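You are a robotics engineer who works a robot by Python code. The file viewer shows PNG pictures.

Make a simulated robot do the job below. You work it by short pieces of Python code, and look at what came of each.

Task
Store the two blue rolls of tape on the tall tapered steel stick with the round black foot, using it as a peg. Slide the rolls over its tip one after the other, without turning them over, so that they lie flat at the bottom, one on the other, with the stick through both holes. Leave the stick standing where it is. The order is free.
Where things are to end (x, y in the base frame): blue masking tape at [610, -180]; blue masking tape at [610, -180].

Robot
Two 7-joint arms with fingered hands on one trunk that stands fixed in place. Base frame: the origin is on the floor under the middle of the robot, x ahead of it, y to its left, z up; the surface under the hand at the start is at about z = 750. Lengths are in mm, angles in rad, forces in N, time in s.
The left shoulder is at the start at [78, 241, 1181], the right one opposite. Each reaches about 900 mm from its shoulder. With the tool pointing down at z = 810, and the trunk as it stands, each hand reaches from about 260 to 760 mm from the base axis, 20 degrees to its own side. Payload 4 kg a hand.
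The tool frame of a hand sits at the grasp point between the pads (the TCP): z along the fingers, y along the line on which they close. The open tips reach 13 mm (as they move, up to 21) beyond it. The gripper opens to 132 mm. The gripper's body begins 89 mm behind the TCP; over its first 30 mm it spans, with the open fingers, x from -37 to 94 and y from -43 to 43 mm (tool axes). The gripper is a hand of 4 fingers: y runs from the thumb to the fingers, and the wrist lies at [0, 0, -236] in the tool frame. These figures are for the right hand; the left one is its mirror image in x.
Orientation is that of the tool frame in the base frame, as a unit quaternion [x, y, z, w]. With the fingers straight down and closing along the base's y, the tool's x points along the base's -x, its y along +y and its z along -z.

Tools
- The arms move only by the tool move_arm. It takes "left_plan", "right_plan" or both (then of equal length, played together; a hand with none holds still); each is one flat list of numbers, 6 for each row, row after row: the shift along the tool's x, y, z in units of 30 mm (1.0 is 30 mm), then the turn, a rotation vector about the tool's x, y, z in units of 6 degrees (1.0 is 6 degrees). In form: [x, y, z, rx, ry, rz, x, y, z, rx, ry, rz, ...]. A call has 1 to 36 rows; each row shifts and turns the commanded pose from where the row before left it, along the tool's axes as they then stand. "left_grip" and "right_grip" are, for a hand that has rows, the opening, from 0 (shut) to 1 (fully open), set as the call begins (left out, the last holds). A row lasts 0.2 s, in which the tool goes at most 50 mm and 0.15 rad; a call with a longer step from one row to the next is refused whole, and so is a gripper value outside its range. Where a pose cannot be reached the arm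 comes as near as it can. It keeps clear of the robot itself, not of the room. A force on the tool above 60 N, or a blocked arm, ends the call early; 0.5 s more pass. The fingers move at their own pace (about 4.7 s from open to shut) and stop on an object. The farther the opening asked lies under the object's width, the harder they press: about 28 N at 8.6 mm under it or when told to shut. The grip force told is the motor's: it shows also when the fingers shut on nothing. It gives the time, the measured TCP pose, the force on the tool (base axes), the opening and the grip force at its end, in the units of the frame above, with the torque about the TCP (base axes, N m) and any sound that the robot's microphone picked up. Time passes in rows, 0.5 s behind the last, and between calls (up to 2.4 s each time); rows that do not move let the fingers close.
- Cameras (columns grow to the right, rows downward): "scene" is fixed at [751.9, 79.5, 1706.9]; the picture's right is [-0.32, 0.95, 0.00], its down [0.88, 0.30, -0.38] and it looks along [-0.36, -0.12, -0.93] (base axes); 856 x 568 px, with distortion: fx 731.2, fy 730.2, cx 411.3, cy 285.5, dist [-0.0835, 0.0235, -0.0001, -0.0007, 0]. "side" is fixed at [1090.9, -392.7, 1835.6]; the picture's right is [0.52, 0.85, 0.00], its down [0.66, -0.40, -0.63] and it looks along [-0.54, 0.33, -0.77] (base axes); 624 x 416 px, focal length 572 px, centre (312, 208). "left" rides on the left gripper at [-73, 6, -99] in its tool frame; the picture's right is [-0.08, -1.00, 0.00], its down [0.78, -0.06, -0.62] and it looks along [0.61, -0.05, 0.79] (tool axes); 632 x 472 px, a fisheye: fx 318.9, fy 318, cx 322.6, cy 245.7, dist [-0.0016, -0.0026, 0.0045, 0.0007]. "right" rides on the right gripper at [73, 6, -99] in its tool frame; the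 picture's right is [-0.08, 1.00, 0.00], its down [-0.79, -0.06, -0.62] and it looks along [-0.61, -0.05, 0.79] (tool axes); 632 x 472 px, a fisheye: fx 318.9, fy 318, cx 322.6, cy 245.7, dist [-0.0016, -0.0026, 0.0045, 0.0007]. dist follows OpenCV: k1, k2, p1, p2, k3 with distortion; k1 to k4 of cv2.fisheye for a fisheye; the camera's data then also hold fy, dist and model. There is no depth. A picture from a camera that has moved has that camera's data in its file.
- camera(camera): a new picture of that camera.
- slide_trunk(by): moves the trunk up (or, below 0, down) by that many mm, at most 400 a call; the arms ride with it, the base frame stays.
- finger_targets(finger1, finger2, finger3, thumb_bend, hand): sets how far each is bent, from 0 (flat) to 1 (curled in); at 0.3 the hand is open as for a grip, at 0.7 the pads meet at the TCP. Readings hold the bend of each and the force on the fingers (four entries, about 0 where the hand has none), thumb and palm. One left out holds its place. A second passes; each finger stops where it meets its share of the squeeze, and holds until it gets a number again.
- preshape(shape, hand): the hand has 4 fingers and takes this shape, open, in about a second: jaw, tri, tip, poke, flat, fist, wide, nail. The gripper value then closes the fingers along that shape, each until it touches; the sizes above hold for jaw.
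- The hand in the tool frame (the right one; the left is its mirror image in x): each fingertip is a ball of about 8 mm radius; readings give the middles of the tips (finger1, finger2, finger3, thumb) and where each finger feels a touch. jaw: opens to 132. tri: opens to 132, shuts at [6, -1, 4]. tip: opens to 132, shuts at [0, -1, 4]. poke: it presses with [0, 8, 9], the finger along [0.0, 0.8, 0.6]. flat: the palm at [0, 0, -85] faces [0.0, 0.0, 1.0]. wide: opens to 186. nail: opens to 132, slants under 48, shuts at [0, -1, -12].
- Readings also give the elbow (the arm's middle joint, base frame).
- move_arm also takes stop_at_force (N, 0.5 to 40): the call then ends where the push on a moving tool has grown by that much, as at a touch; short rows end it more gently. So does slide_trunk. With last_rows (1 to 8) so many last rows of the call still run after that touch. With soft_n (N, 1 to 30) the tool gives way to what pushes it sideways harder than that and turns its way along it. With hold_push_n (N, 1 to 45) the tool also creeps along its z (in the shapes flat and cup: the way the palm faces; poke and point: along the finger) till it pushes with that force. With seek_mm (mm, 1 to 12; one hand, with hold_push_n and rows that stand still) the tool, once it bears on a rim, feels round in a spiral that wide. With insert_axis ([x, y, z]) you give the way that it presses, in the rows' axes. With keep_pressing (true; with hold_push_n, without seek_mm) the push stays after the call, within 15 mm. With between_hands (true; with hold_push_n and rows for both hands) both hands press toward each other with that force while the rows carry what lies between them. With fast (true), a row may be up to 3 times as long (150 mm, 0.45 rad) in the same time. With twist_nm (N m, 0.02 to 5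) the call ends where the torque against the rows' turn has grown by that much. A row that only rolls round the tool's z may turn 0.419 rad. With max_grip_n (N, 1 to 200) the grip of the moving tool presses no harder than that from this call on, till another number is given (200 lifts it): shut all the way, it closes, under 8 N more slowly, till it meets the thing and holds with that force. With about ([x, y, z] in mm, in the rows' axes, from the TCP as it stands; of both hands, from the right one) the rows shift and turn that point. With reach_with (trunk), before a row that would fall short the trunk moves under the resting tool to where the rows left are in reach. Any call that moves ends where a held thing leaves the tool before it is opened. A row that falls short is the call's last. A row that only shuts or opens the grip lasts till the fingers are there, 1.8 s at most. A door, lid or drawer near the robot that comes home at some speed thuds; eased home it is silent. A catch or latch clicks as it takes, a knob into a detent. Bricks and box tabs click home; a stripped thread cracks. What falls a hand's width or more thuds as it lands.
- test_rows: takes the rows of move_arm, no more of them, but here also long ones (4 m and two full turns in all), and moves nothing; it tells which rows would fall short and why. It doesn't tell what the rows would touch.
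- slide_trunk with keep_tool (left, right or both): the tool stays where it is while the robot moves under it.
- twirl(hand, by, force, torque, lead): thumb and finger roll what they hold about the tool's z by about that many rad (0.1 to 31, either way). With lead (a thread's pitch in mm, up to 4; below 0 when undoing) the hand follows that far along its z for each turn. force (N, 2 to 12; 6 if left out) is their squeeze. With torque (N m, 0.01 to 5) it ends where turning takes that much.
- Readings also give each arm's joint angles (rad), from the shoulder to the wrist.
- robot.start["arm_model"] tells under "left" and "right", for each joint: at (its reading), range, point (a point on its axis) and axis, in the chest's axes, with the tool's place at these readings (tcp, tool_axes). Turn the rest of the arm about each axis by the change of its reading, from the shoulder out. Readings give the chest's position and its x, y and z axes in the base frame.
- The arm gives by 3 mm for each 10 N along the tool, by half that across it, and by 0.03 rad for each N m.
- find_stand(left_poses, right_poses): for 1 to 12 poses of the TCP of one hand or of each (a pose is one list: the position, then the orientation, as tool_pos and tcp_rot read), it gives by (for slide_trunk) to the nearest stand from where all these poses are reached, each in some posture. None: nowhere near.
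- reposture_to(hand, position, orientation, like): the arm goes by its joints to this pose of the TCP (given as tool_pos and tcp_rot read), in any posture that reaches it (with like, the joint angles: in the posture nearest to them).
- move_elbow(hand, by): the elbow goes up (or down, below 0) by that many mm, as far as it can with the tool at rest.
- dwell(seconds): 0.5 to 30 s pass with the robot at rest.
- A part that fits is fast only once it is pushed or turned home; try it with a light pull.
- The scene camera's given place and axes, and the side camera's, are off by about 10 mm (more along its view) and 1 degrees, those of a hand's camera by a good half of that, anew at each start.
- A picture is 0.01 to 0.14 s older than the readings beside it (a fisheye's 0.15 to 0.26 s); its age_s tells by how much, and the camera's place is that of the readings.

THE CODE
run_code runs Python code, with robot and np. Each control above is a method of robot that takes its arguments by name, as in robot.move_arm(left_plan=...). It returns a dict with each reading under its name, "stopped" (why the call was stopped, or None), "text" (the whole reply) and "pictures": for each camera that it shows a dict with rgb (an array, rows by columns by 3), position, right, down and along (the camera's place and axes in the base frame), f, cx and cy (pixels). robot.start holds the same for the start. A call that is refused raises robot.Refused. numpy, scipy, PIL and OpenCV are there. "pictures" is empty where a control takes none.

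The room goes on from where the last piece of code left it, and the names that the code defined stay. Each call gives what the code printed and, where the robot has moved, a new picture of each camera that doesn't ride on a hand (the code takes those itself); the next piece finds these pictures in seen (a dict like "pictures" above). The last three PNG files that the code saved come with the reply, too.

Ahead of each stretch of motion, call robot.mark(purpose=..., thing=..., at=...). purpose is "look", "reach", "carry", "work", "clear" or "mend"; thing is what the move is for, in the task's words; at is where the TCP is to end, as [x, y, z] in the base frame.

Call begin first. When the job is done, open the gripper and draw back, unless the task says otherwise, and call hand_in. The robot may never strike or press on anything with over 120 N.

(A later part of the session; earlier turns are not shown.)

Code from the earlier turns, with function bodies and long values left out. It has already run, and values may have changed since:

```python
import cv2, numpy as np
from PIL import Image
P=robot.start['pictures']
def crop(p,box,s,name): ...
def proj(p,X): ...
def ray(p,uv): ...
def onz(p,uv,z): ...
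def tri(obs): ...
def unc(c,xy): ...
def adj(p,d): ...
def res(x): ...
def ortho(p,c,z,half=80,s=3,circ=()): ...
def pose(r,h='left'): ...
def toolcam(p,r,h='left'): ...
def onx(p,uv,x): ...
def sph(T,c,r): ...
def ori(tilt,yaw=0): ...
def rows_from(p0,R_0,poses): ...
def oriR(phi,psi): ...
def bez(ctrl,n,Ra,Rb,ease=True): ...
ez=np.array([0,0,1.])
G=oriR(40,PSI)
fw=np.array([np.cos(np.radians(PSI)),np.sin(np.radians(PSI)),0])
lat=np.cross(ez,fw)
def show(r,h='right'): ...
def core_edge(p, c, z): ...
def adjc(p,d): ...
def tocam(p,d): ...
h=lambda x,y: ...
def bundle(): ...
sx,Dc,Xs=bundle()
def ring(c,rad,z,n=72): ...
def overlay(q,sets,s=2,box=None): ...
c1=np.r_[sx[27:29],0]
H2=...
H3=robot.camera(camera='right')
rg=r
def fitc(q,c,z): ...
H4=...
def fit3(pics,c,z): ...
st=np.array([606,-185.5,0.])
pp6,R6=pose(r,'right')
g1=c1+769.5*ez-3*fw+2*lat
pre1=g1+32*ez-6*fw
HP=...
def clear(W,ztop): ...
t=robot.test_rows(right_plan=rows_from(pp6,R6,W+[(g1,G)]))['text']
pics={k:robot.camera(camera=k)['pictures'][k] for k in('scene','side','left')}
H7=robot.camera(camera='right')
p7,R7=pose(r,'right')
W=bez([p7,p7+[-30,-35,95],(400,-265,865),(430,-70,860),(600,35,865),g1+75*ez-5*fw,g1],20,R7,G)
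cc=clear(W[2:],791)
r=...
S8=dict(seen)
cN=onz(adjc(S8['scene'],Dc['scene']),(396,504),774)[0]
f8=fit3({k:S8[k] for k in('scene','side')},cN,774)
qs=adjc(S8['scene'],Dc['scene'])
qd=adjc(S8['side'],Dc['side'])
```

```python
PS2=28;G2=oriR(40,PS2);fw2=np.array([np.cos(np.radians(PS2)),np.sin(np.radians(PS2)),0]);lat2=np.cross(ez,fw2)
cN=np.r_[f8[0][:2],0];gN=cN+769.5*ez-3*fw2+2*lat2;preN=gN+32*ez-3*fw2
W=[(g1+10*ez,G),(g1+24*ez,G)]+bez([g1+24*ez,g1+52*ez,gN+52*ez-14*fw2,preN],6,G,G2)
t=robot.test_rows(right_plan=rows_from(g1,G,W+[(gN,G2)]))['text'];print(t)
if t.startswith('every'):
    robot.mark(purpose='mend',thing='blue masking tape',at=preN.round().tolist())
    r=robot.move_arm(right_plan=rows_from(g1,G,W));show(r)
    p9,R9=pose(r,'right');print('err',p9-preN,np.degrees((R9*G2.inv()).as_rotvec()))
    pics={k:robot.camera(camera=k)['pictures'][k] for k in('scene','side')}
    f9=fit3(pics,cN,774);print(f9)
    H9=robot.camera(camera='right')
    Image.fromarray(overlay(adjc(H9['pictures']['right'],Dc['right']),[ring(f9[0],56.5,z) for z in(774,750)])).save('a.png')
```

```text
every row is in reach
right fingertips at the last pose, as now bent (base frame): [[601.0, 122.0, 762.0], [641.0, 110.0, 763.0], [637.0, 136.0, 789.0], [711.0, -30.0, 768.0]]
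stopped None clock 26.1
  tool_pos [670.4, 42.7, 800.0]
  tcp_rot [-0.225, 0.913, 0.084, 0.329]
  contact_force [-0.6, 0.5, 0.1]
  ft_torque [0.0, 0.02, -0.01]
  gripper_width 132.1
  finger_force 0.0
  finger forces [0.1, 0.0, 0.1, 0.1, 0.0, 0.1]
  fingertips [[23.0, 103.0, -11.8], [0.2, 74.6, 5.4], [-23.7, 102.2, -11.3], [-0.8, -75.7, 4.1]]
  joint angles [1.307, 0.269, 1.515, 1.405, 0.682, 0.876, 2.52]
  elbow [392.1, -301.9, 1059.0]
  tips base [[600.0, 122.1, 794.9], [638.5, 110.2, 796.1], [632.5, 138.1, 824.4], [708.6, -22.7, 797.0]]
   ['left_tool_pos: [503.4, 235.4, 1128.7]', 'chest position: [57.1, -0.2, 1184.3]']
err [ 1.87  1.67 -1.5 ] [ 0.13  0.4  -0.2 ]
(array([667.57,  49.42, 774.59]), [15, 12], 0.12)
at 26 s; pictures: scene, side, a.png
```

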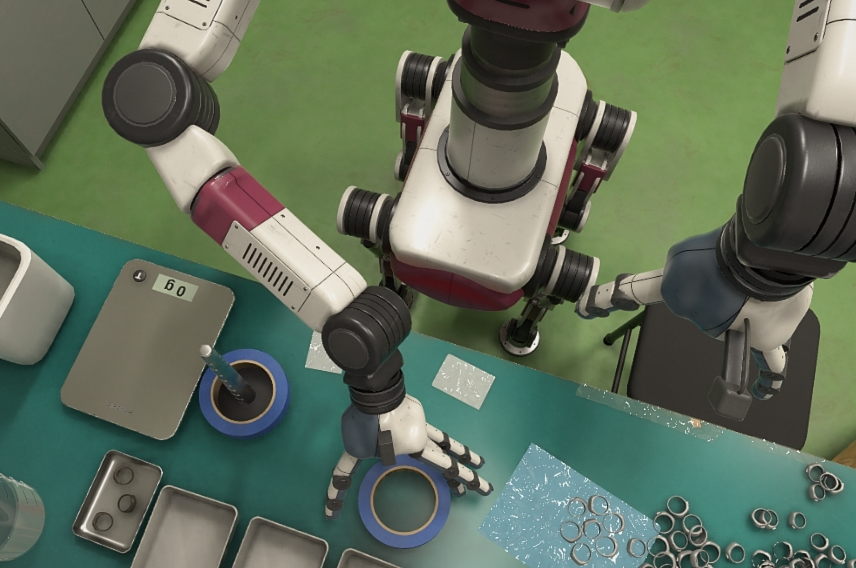

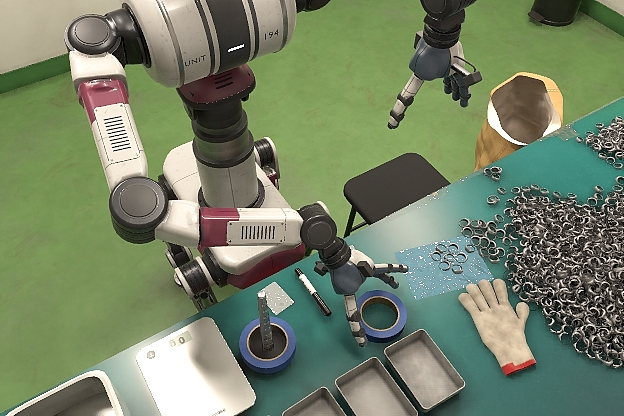

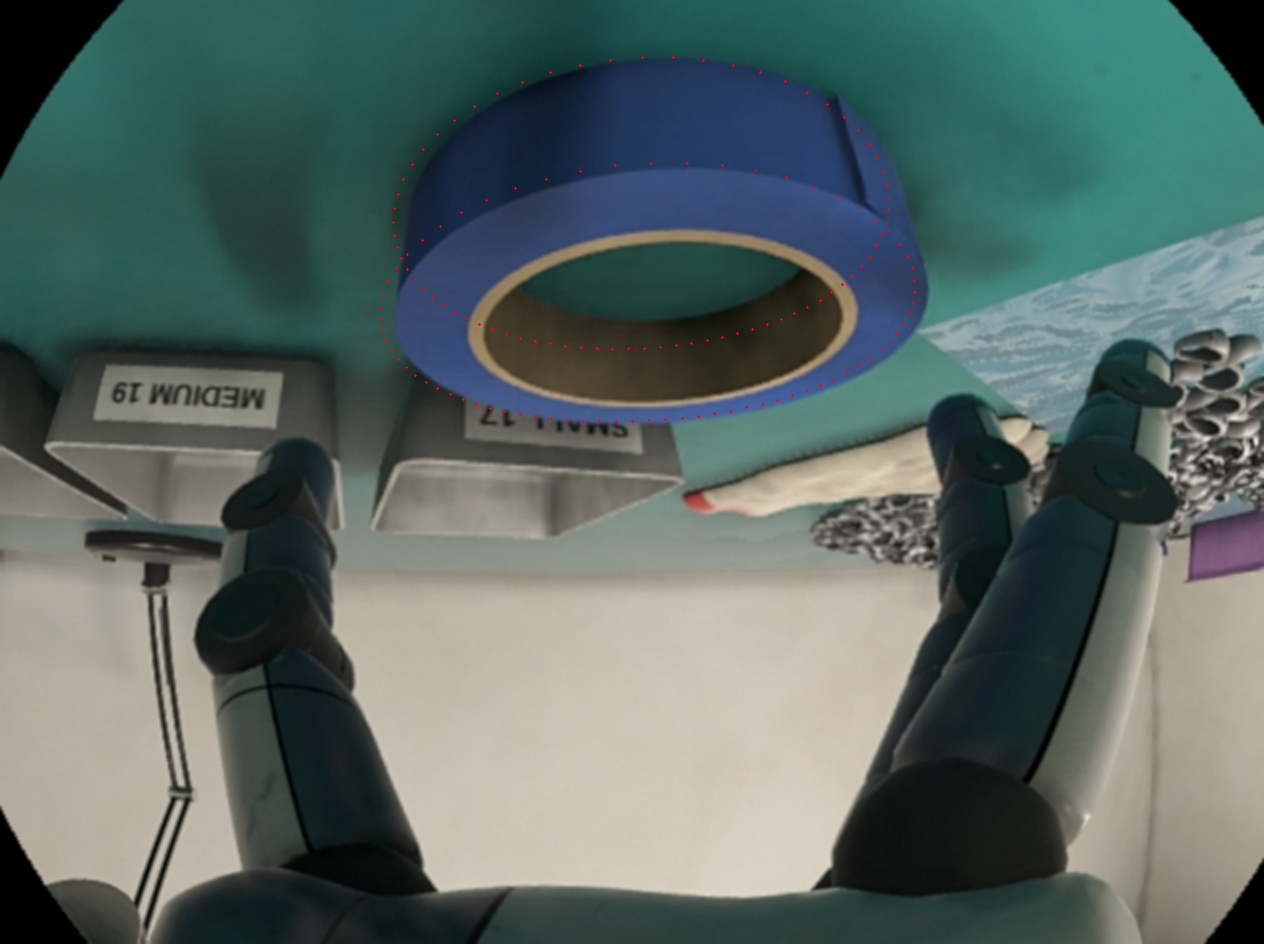

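```python
f9=fit3({k:seen[k] for k in('scene','side')},f9[0],774);print(f9)
cN=np.r_[f9[0][:2],0];gN=cN+769.3*ez-3.5*fw2+2*lat2
robot.mark(purpose='reach',thing='blue masking tape',at=gN.round().tolist())
r=robot.move_arm(right_plan=rows_from(preN,G2,bez([preN,gN+27*ez,gN+20*ez,gN],5,G2,G2)));show(r)
p10,R10=pose(r,'right');print('err',p10-gN)
pics={k:robot.camera(camera=k)['pictures'][k] for k in('scene','side')}
f10=fit3(pics,cN,774);print(f10)
if np.linalg.norm(p10-gN)<3 and np.linalg.norm(f10[0][:2]-cN[:2])<2 and np.linalg.norm(r['right_contact_force'])<3:
    r=robot.finger_targets(finger2=0.48,thumb_bend=0.48,hand='right');show(r);print(r['right_bend'])
H10=robot.camera(camera='right')
Image.fromarray(np.hstack([H3['pictures']['right']['rgb'],H10['pictures']['right']['rgb']])).save('a.png')
```

```text
(array([667.56,  49.4 , 774.56]), [28, 30], 0.12)
stopped None clock 27.5
  tool_pos [663.8, 50.5, 767.9]
  tcp_rot [-0.226, 0.913, 0.084, 0.329]
  contact_force [-0.5, -0.2, -0.2]
  ft_torque [0.0, 0.02, -0.01]
  gripper_width 132.1
  finger_force 0.2
  finger forces [0.1, 0.0, 0.0, 0.0, 0.0, 0.1]
  fingertips [[23.0, 103.0, -11.8], [0.2, 74.6, 5.4], [-23.7, 102.2, -11.3], [-0.8, -75.7, 4.1]]
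  joint angles [1.253, 0.232, 1.497, 1.346, 0.62, 0.836, 2.546]
  elbow [385.8, -290.5, 1039.1]
  tips base [[593.3, 129.7, 762.8], [631.8, 118.0, 764.0], [625.8, 145.9, 792.2], [702.1, -14.9, 764.9]]
   ['left_tool_pos: [503.5, 235.5, 1128.5]', 'chest position: [57.1, -0.1, 1184.3]']
err [ 0.27  0.97 -1.4 ]
(array([667.67,  49.45, 774.41]), [20, 20], 0.12)
stopped None clock 28.8
  tool_pos [663.9, 50.3, 768.0]
  tcp_rot [-0.226, 0.913, 0.084, 0.329]
  contact_force [-0.9, -0.2, 0.1]
  ft_torque [0.01, 0.04, 0.03]
  gripper_width 161.4
  finger_force 0.2
  finger forces [0.0, 0.2, 0.0, 0.0, 0.0, 0.0]
  fingertips [[23.0, 103.0, -11.8], [0.2, 59.6, 8.2], [-23.7, 102.2, -11.3], [0.3, -72.3, 3.0]]
  joint angles [1.253, 0.232, 1.497, 1.346, 0.62, 0.836, 2.546]
  elbow [385.1, -289.9, 1035.6]
  tips base [[593.4, 129.5, 762.9], [640.5, 105.4, 761.8], [625.9, 145.7, 792.3], [699.2, -12.8, 765.2]]
   ['left_tool_pos: [503.5, 235.5, 1128.4]', 'chest position: [57.1, -0.2, 1184.3]']
[0.0, 0.38, 0.01, 0.32]
at 29 s; pictures: scene, side, a.png
```

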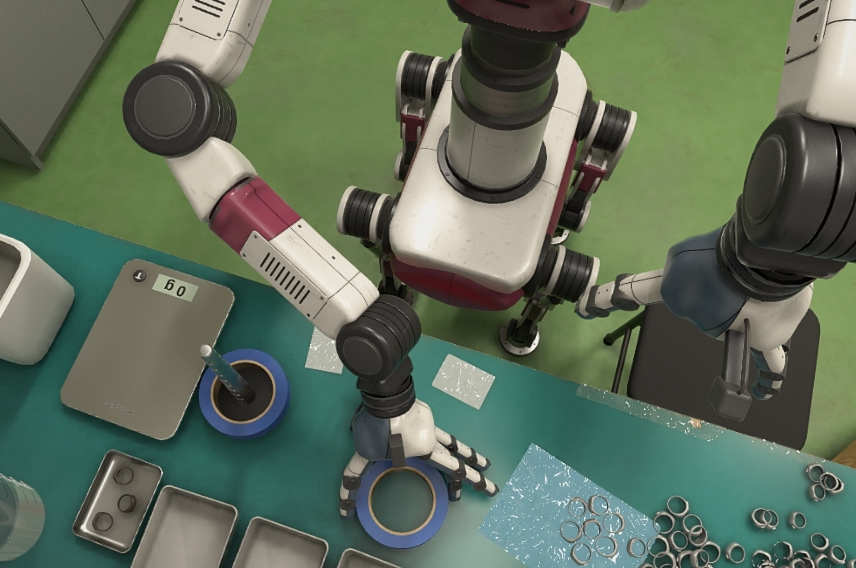

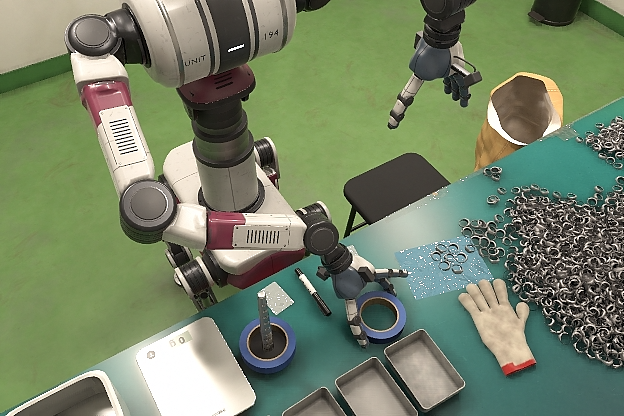

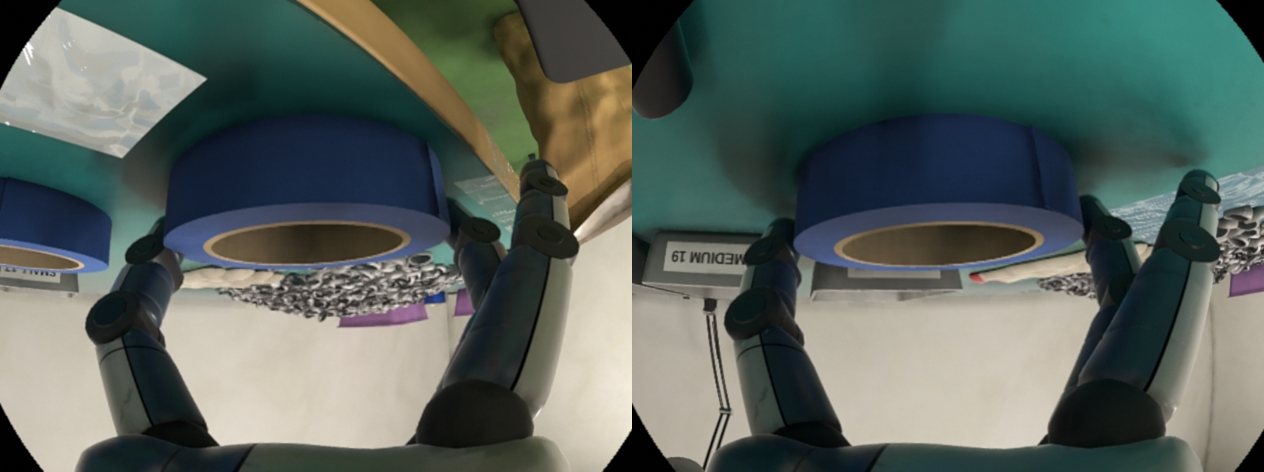

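```python
r=robot.dwell(seconds=0.5);show(r);print(r['right_bend'])
H10=robot.camera(camera='right')
Image.fromarray(np.hstack([H3['pictures']['right']['rgb'],H10['pictures']['right']['rgb']])).save('a.png')
```

```text
stopped None clock 29.5
  tool_pos [663.9, 50.3, 767.7]
  tcp_rot [-0.226, 0.913, 0.084, 0.329]
  contact_force [-0.4, -0.6, 0.3]
  ft_torque [0.0, 0.0, -0.01]
  gripper_width 160.1
  finger_force 2.6
  finger forces [0.0, 2.1, 0.0, 0.0, 1.9, 0.0]
  fingertips [[23.0, 103.0, -11.8], [0.3, 56.0, 6.7], [-23.7, 102.2, -11.3], [0.0, -70.3, 4.0]]
  joint angles [1.253, 0.232, 1.497, 1.344, 0.62, 0.836, 2.546]
  elbow [384.7, -289.0, 1038.0]
  tips base [[593.4, 129.5, 762.6], [641.3, 101.7, 762.6], [625.9, 145.7, 792.0], [699.0, -10.6, 764.3]]
   ['left_tool_pos: [503.5, 235.5, 1128.4]', 'right_touch: [-, [-0.1, 50.9, 6.9], -, [-0.7, -60.9, -6.1]]', 'chest position: [57.2, -0.2, 1184.3]']
[0.0, 0.4, 0.01, 0.35]
at 29 s; pictures: scene, side, a.png
```

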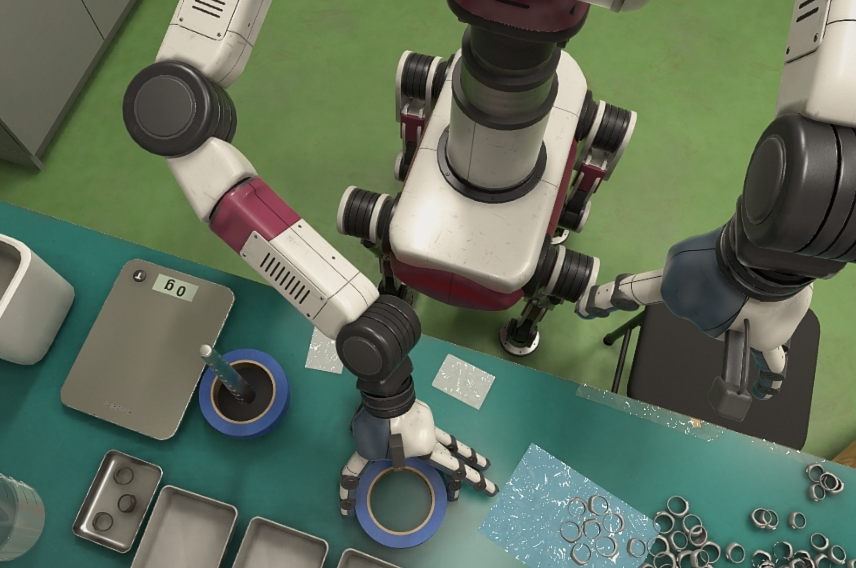

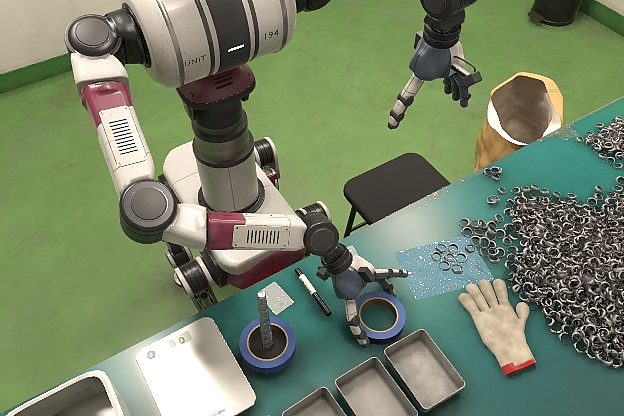

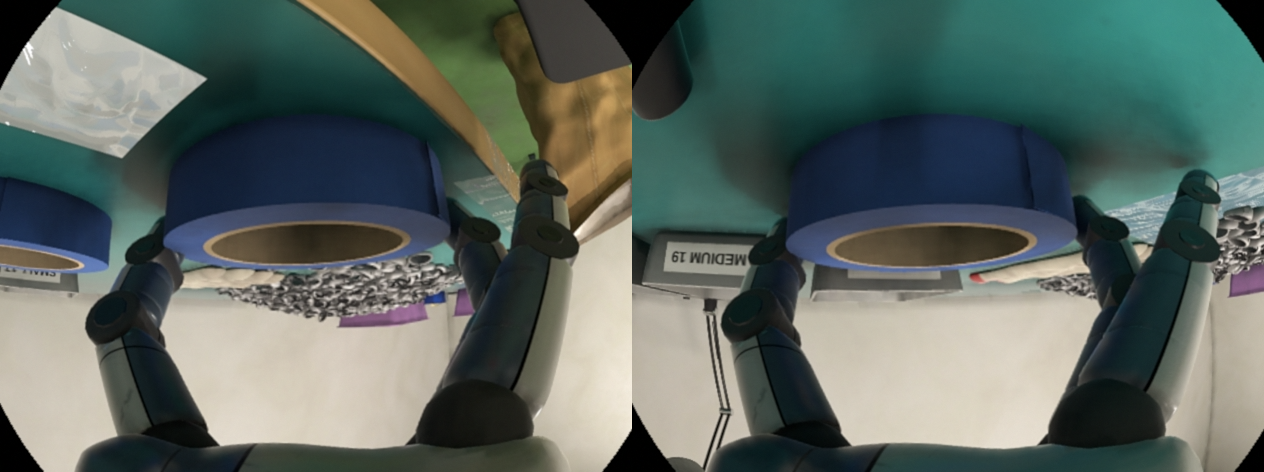

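```python
r=robot.dwell(seconds=0.6);show(r);print(r['right_bend'])
```

```text
stopped None clock 30.1
  tool_pos [663.9, 50.3, 767.7]
  tcp_rot [-0.226, 0.913, 0.084, 0.329]
  contact_force [0.0, -0.4, 0.1]
  ft_torque [-0.02, -0.03, 0.0]
  gripper_width 157.4
  finger_force 3.0
  finger forces [0.0, 3.1, 0.0, 0.0, 2.9, 0.0]
  fingertips [[23.0, 103.0, -11.8], [0.1, 60.1, 5.7], [-23.7, 102.2, -11.3], [0.2, -68.3, 3.9]]
  joint angles [1.253, 0.232, 1.497, 1.344, 0.62, 0.836, 2.546]
  elbow [384.7, -289.0, 1038.0]
  tips base [[593.4, 129.5, 762.6], [638.9, 105.1, 763.5], [625.9, 145.7, 792.0], [697.9, -9.0, 764.3]]
   ['left_tool_pos: [503.6, 235.5, 1128.4]', 'right_touch: [-, [-0.3, 51.9, 6.4], -, [-0.1, -59.7, -5.9]]', 'chest position: [57.2, -0.2, 1184.3]']
[0.0, 0.39, 0.01, 0.36]
at 30 s; pictures: scene, side
```

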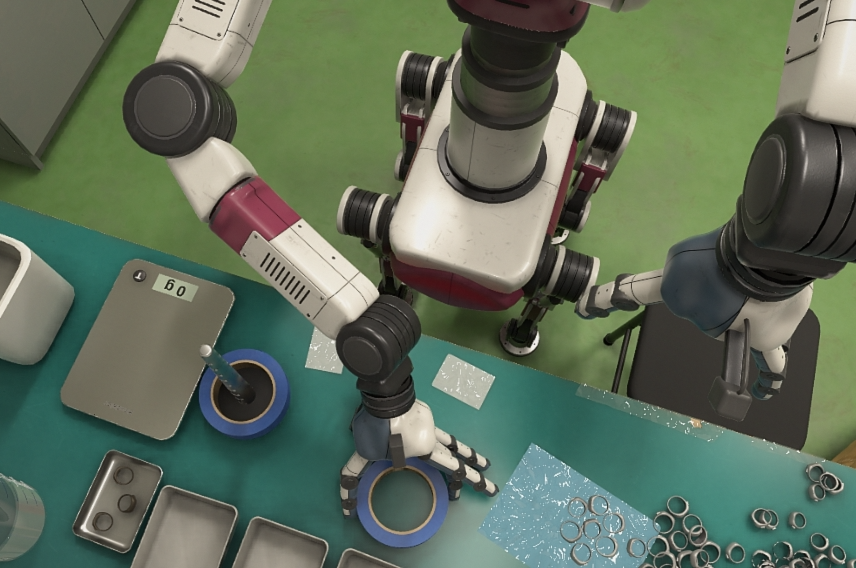

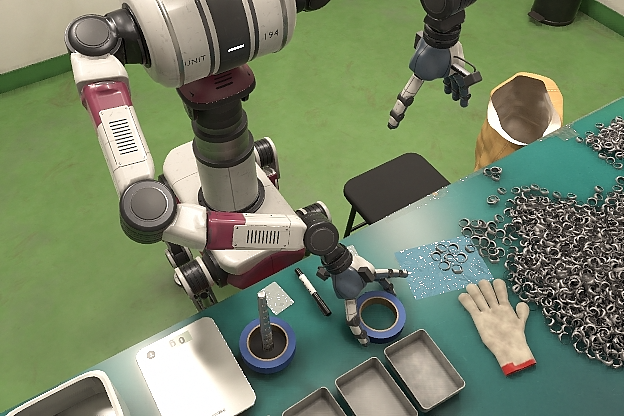

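```python
p11,R11=pose(r,'right')
f11=fit3({k:seen[k] for k in('scene','side')},cN,774);off2=np.r_[f11[0][:2]-p11[:2],0];print(f11,off2)
st=np.array([606.3,-185.2,0]);top2=st-off2+1014*ez
a=gN+22*ez
W=[(gN+d*ez,G2) for d in(0,0,0.5,2,5,9,15,22)]+bez([a,a+250*ez,(635,-60,1035),top2],14,G2,G2)
m=1e9
for q,_ in W:
    X=np.vstack([q+G2.apply(HP),ring(q+off2,57,q[2]-18)]);d=np.linalg.norm(X[:,:2]-st[:2],axis=1)
    m=min(m,np.hypot(np.maximum(d-10,0),np.maximum(X[:,2]-971,0)).min())
t=robot.test_rows(right_plan=rows_from(gN,G2,W+[(top2-100*ez,G2),(top2-206*ez,G2)]))['text'];print(m,t)
if m>20 and t.startswith('every'):
    robot.mark(purpose='carry',thing='blue masking tape',at=(st-off2+808*ez).round().tolist())
    r=robot.move_arm(right_plan=rows_from(gN,G2,W),right_grip=0.7,max_grip_n=18);show(r)
    p12,R12=pose(r,'right')
    pics={k:robot.camera(camera=k)['pictures'][k] for k in('scene','side')}
    H12=robot.camera(camera='right')
    Image.fromarray(np.hstack([H4['pictures']['right']['rgb'],H12['pictures']['right']['rgb']])).save('a.png')
    print(fit3(pics,st,p12[2]+7))
```

```text
(array([667.76,  46.69, 774.76]), [19, 20], 0.13) [ 3.86 -3.61  0.  ]
32.4606814492638 every row is in reach
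right fingertips at the last pose, as now bent (base frame): [[532.0, -102.0, 801.0], [579.0, -127.0, 802.0], [563.0, -85.0, 830.0], [637.0, -240.0, 803.0]]
stopped None clock 35.1
  tool_pos [602.6, -181.3, 1012.7]
  tcp_rot [-0.226, 0.913, 0.083, 0.329]
  contact_force [0.3, 0.1, -0.9]
  ft_torque [0.01, 0.01, 0.0]
  gripper_width 110.0
  finger_force 18.0
  finger forces [0.0, 15.9, 0.0, 0.1, 16.1, 0.0]
  fingertips [[22.6, 78.0, 3.4], [0.1, 60.1, 5.7], [-22.8, 79.0, 4.6], [0.3, -63.3, 3.7]]
  joint angles [1.578, 0.997, 1.735, 2.061, 1.161, 1.087, 2.225]
  elbow [288.2, -512.9, 1166.9]
  tips base [[552.7, -119.4, 995.9], [577.7, -126.5, 1008.4], [583.8, -101.9, 1023.9], [634.1, -236.3, 1009.5]]
   ['left_tool_pos: [503.7, 235.4, 1128.3]', 'right_touch: [-, [-1.7, 53.9, 6.7], -, [0.9, -57.4, -1.6]]', 'chest position: [57.3, -0.3, 1184.2]']
(array([ 603.73, -184.54, 1022.2 ]), [28, 25], 0.48)
at 35 s; pictures: scene, side, a.png
```

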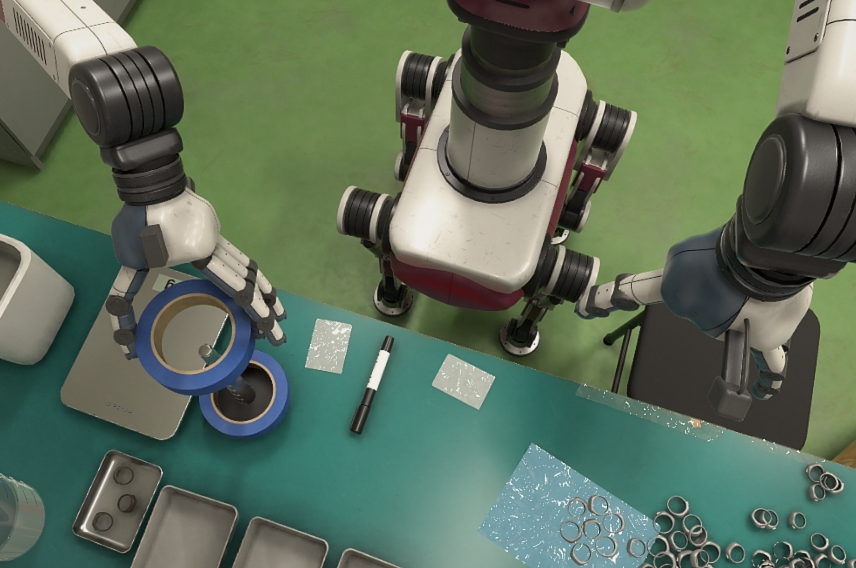

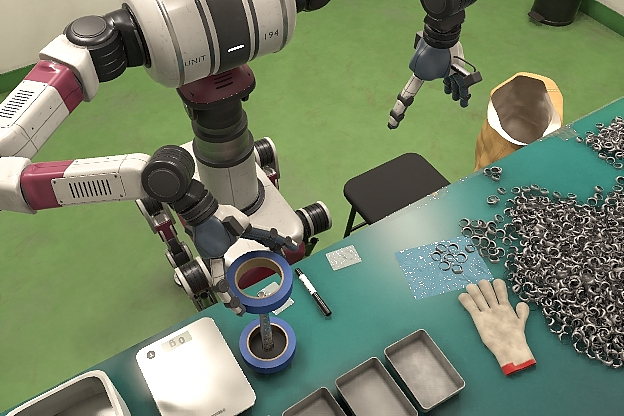

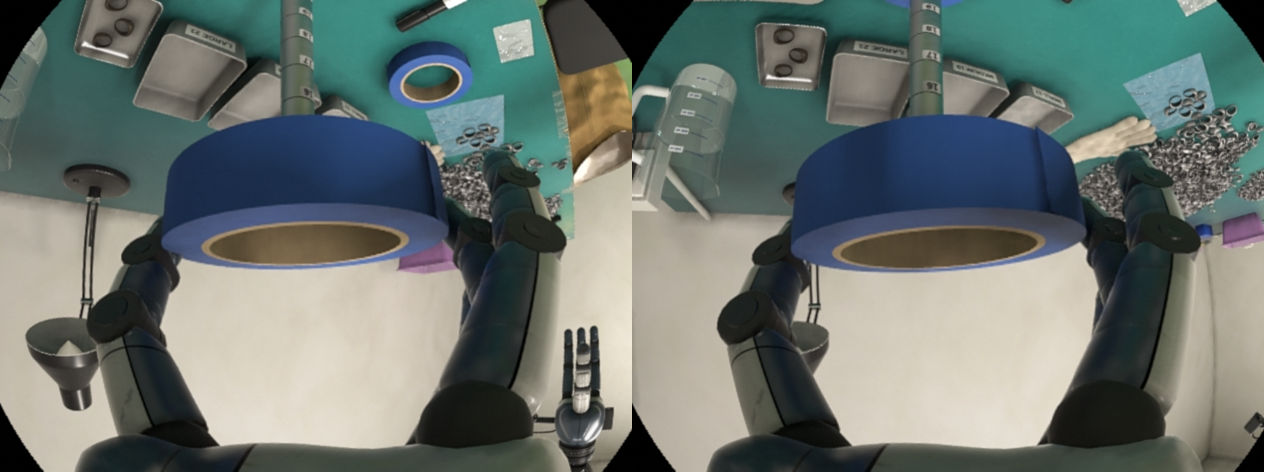

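```python
goal2=np.r_[top2[:2]+[2.5,-0.2],808.5]
robot.mark(purpose='carry',thing='blue masking tape',at=goal2.round().tolist())
a=goal2+11*ez
r=robot.move_arm(right_plan=rows_from(top2,G2,bez([top2,goal2+160*ez,a],11,G2,G2)));show(r)
pics={k:robot.camera(camera=k)['pictures'][k] for k in('scene','side')}
f13=fit3(pics,st,r['right_tool_pos'][2]+7.5);print(f13)
if r['stopped'] is None and np.linalg.norm(f13[0][:2]-st[:2])<4:
    dxy=np.r_[st[:2]-f13[0][:2],0]
    r=robot.move_arm(right_plan=rows_from(a,G2,[(a+dxy-d*ez,G2) for d in(4,7,9,10.5,12,13.5,15,16.5)]),stop_at_force=3);show(r)
    pics={k:robot.camera(camera=k)['pictures'][k] for k in('scene','side')};print(fit3(pics,st,815))
H13=robot.camera(camera='right');crop(H13['pictures']['right'],(0,0,632,472),2,'a.png')
```

```text
stopped None clock 37.7
  tool_pos [606.5, -180.3, 816.9]
  tcp_rot [-0.226, 0.913, 0.083, 0.328]
  contact_force [0.5, -0.3, -1.5]
  ft_torque [0.01, 0.02, -0.02]
  gripper_width 110.0
  finger_force 17.7
  finger forces [0.1, 15.9, 0.0, 0.0, 16.1, 0.0]
  fingertips [[22.6, 78.0, 3.4], [0.1, 60.1, 5.7], [-22.8, 79.0, 4.6], [0.3, -63.3, 3.7]]
  joint angles [1.234, 0.923, 1.585, 1.895, 0.73, 0.771, 2.344]
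  elbow [284.9, -495.7, 1080.7]
  tips base [[556.5, -118.4, 800.1], [581.5, -125.5, 812.6], [587.7, -100.9, 828.1], [638.0, -235.3, 813.6]]
   ['left_tool_pos: [503.6, 235.5, 1128.4]', 'right_touch: [-, [-0.9, 54.2, 6.3], -, [1.0, -56.8, -1.9]]', 'chest position: [56.8, -0.0, 1183.9]']
(array([ 607.13, -184.57,  827.04]), [22, 17], 0.2)
stopped stopped in row 7 (right hand): the force on the tool changed by as much as was asked; the commanded pose now lies on the row's line, as far along as the tool got clock 39.6
  tool_pos [605.5, -181.7, 806.6]
  tcp_rot [-0.226, 0.913, 0.082, 0.329]
  contact_force [0.0, -0.1, -0.1]
  ft_torque [-0.05, 0.0, 0.0]
  gripper_width 110.1
  finger_force 18.6
  finger forces [0.1, 16.1, 0.0, 0.0, 16.0, 0.1]
  fingertips [[22.6, 78.0, 3.4], [0.1, 60.1, 5.7], [-22.8, 79.0, 4.6], [0.3, -63.3, 3.7]]
  joint angles [1.215, 0.918, 1.578, 1.881, 0.705, 0.756, 2.354]
  elbow [286.3, -495.1, 1079.6]
  tips base [[555.6, -119.8, 789.6], [580.6, -126.9, 802.2], [586.7, -102.3, 817.7], [636.9, -236.7, 803.5]]
   ['left_tool_pos: [503.4, 235.5, 1128.3]', 'right_touch: [-, [-0.6, 53.9, 7.0], -, [1.2, -56.6, -1.6]]', 'chest position: [56.6, 0.1, 1183.9]']
(array([ 605.57, -185.04,  816.03]), [23, 17], 0.21)
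at 40 s; pictures: scene, side, a.png
```

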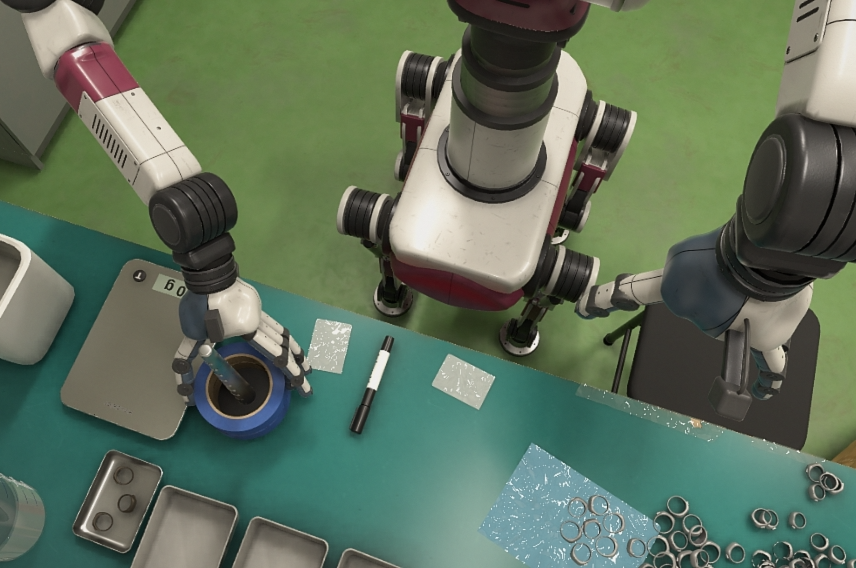

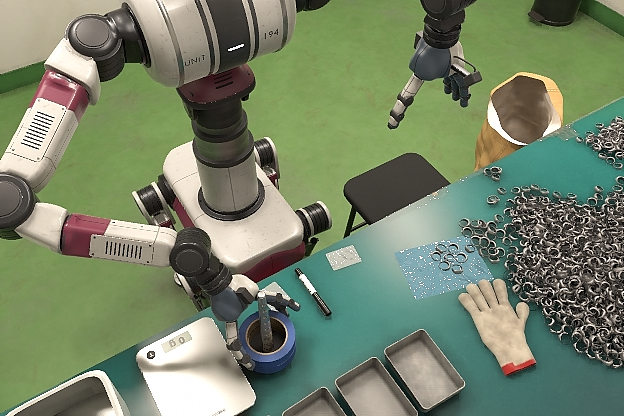

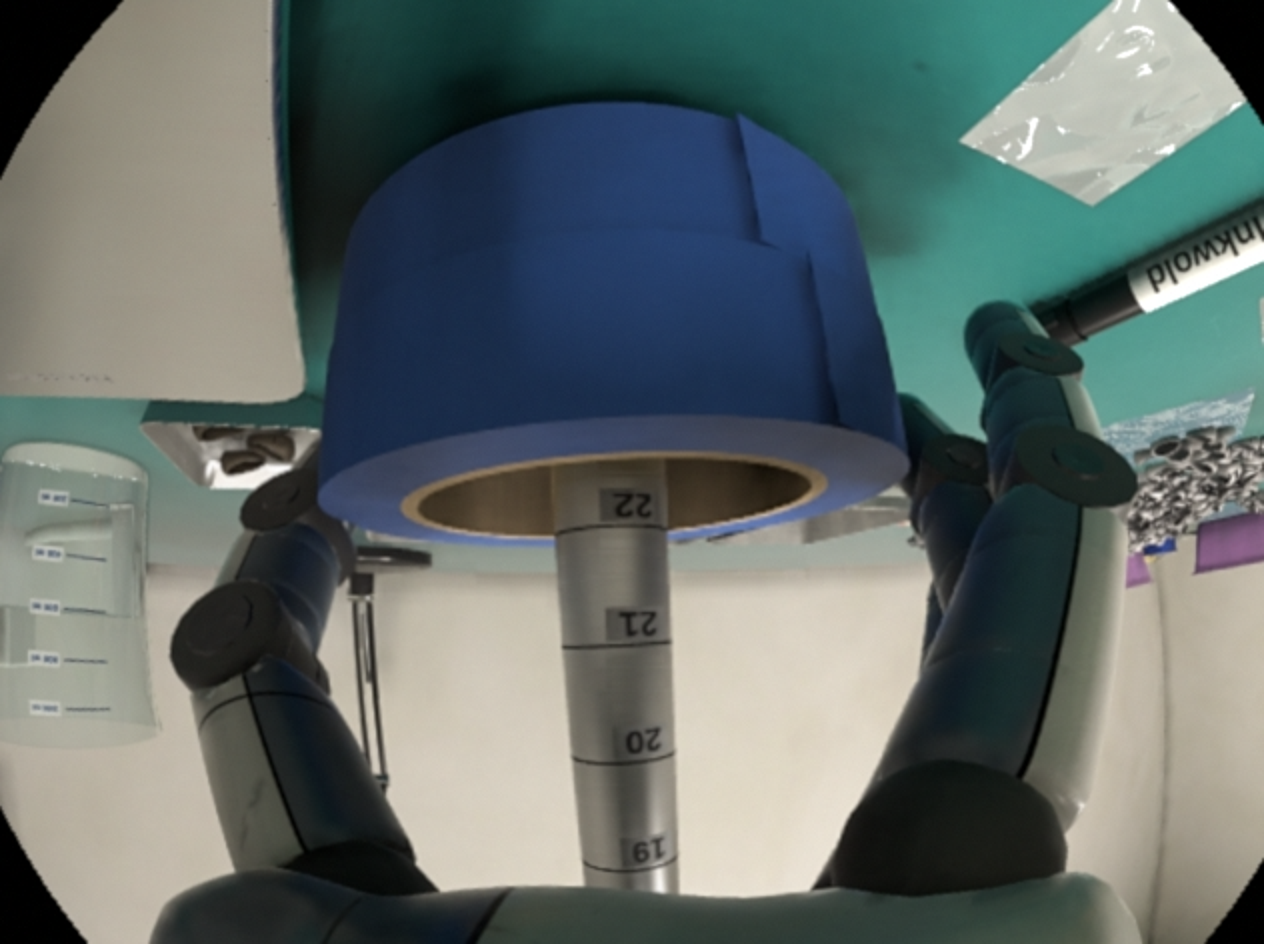

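```python
p14,R14=pose(r,'right');end=p14-130*fw2+120*ez
robot.mark(purpose='clear',thing='blue masking tape',at=end.round().tolist())
r=robot.move_arm(right_plan=[0]*6,right_grip=1.0);show(r)
W=bez([p14,p14-40*fw2+60*ez,end],8,R14,R14)
t=robot.test_rows(right_plan=rows_from(p14,R14,W))['text'];print(t)
if r['right_gripper_width']>126 and max(r['right_finger forces'])<1 and t.startswith('every'):
    r=robot.move_arm(right_plan=rows_from(p14,R14,W));show(r)
pics={k:robot.camera(camera=k)['pictures'][k] for k in('scene','side','left','right')}
print(fit3({k:pics[k] for k in('scene','side')},st,815))
crop(pics['right'],(0,0,632,472),2,'a.png');crop(pics['side'],(200,260,340,400),6,'b.png')
Image.fromarray(np.hstack([cv2.absdiff(pics['side']['rgb'],P['side']['rgb']),cv2.absdiff(pics['scene']['rgb'],P['scene']['rgb'])[152:]])).save('c.png')
```

```text
stopped None clock 41.1
  tool_pos [605.5, -181.7, 806.4]
  tcp_rot [-0.226, 0.913, 0.084, 0.329]
  contact_force [0.5, -0.4, 0.7]
  ft_torque [-0.02, 0.0, -0.02]
  gripper_width 132.0
  finger_force 0.1
  finger forces [0.0, 0.0, 0.0, 0.0, 0.1, 0.0]
  fingertips [[23.4, 101.9, -11.6], [-0.1, 72.7, 6.1], [-23.4, 101.3, -10.8], [0.2, -75.8, 4.0]]
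  joint angles [1.215, 0.918, 1.578, 1.881, 0.705, 0.754, 2.354]
  elbow [286.3, -495.1, 1079.6]
  tips base [[535.3, -103.5, 800.9], [575.0, -115.6, 802.1], [568.0, -87.1, 830.1], [643.1, -247.5, 802.8]]
   ['left_tool_pos: [503.5, 235.5, 1128.4]', 'chest position: [56.6, -0.0, 1183.9]']
every row is in reach
right fingertips at the last pose, as now bent (base frame): [[419.0, -165.0, 921.0], [458.0, -177.0, 922.0], [451.0, -149.0, 950.0], [526.0, -308.0, 923.0]]
stopped None clock 43.2
  tool_pos [487.6, -242.1, 925.3]
  tcp_rot [-0.226, 0.913, 0.082, 0.331]
  contact_force [0.3, 0.7, -0.3]
  ft_torque [0.03, 0.01, 0.0]
  gripper_width 132.0
  finger_force 0.2
  finger forces [0.0, 0.0, 0.1, 0.0, 0.1, 0.0]
  fingertips [[23.7, 100.9, -10.7], [-0.1, 72.7, 6.1], [-23.2, 103.1, -12.7], [0.2, -75.8, 4.0]]
  joint angles [1.374, 1.368, 1.611, 2.407, 0.876, 0.885, 2.332]
  elbow [172.0, -571.6, 1155.1]
  tips base [[418.4, -164.5, 918.3], [457.2, -175.9, 920.7], [448.1, -146.4, 949.9], [525.1, -308.0, 922.1]]
   ['left_tool_pos: [503.5, 235.4, 1128.3]', 'chest position: [56.6, -0.0, 1183.9]']
(array([ 605.29, -184.15,  815.96]), [33, 33], 0.28)
at 43 s; pictures: scene, side, a.png, b.png, c.png
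```

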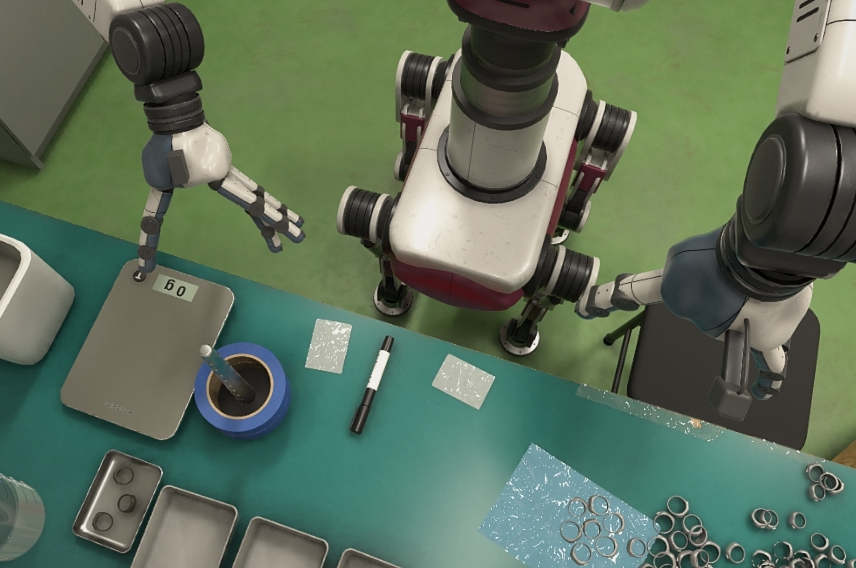

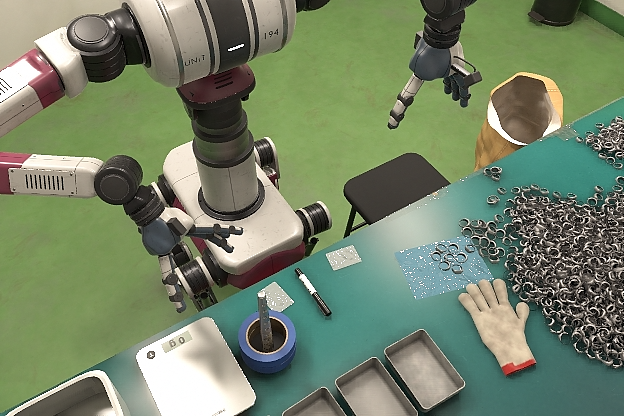

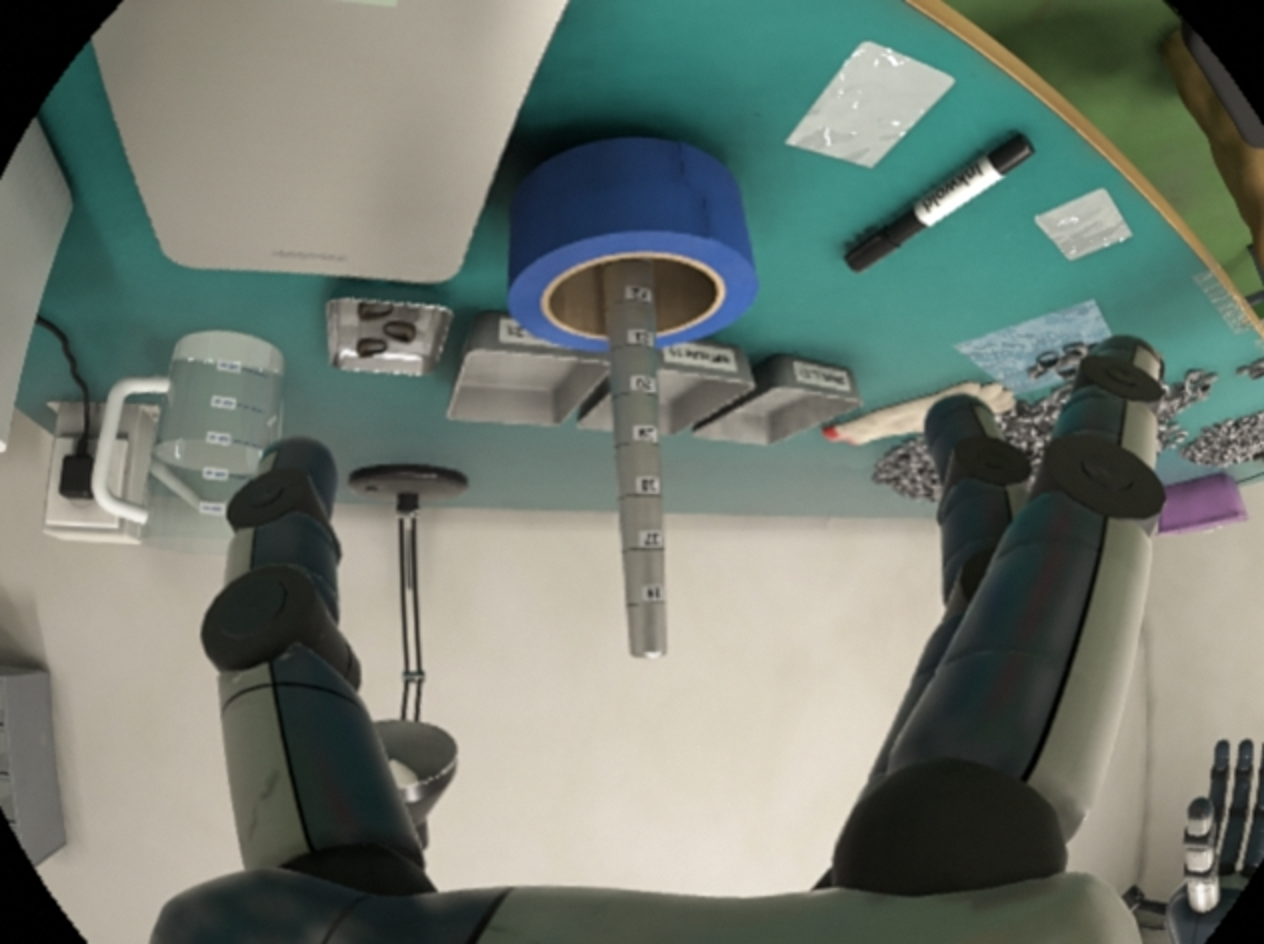

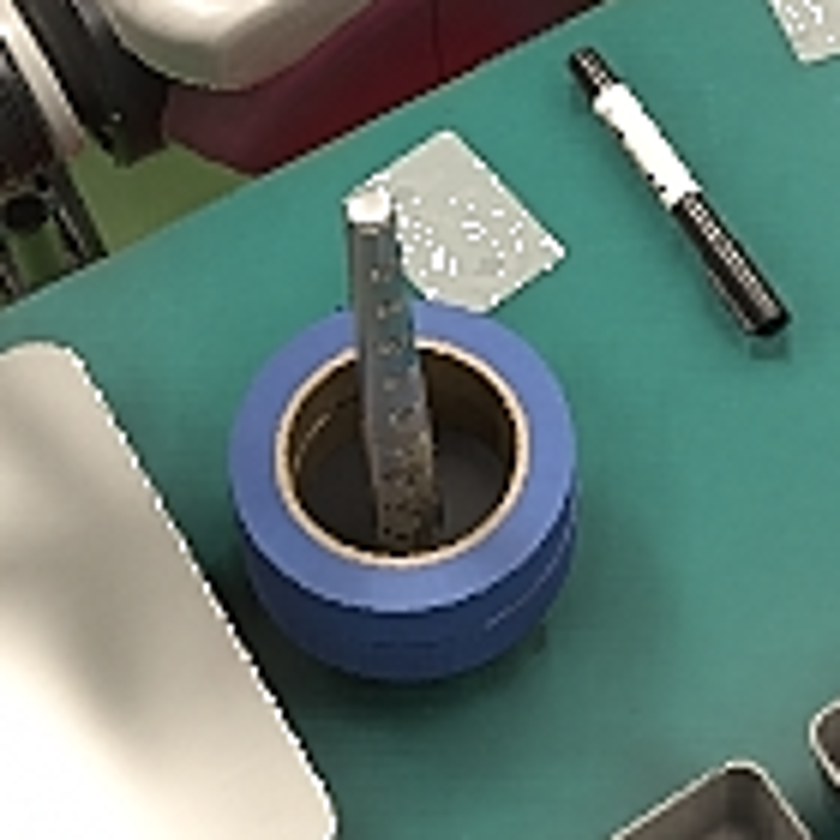

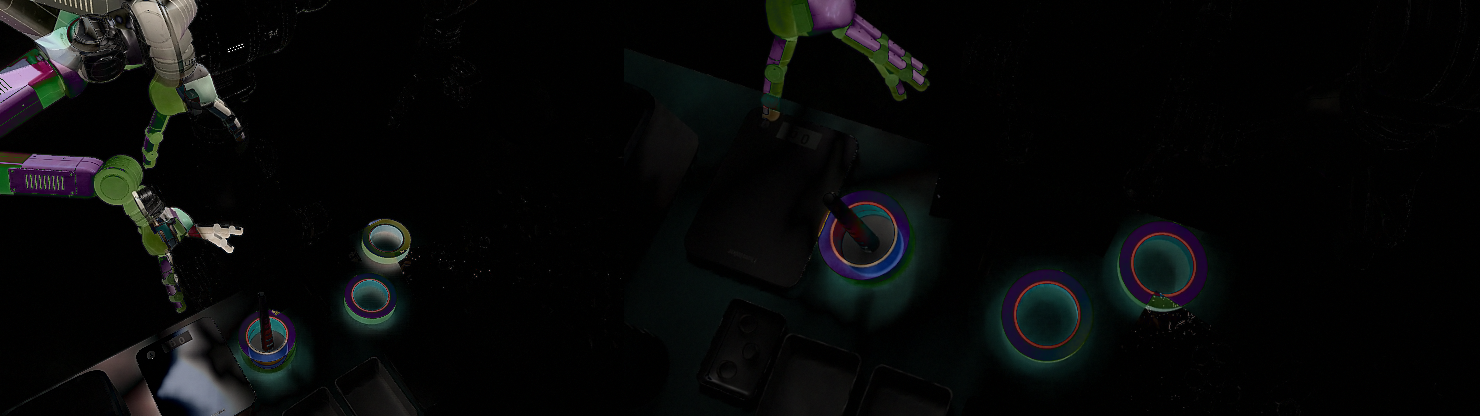

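Request:
hand_in()

```text
Handed in.
```

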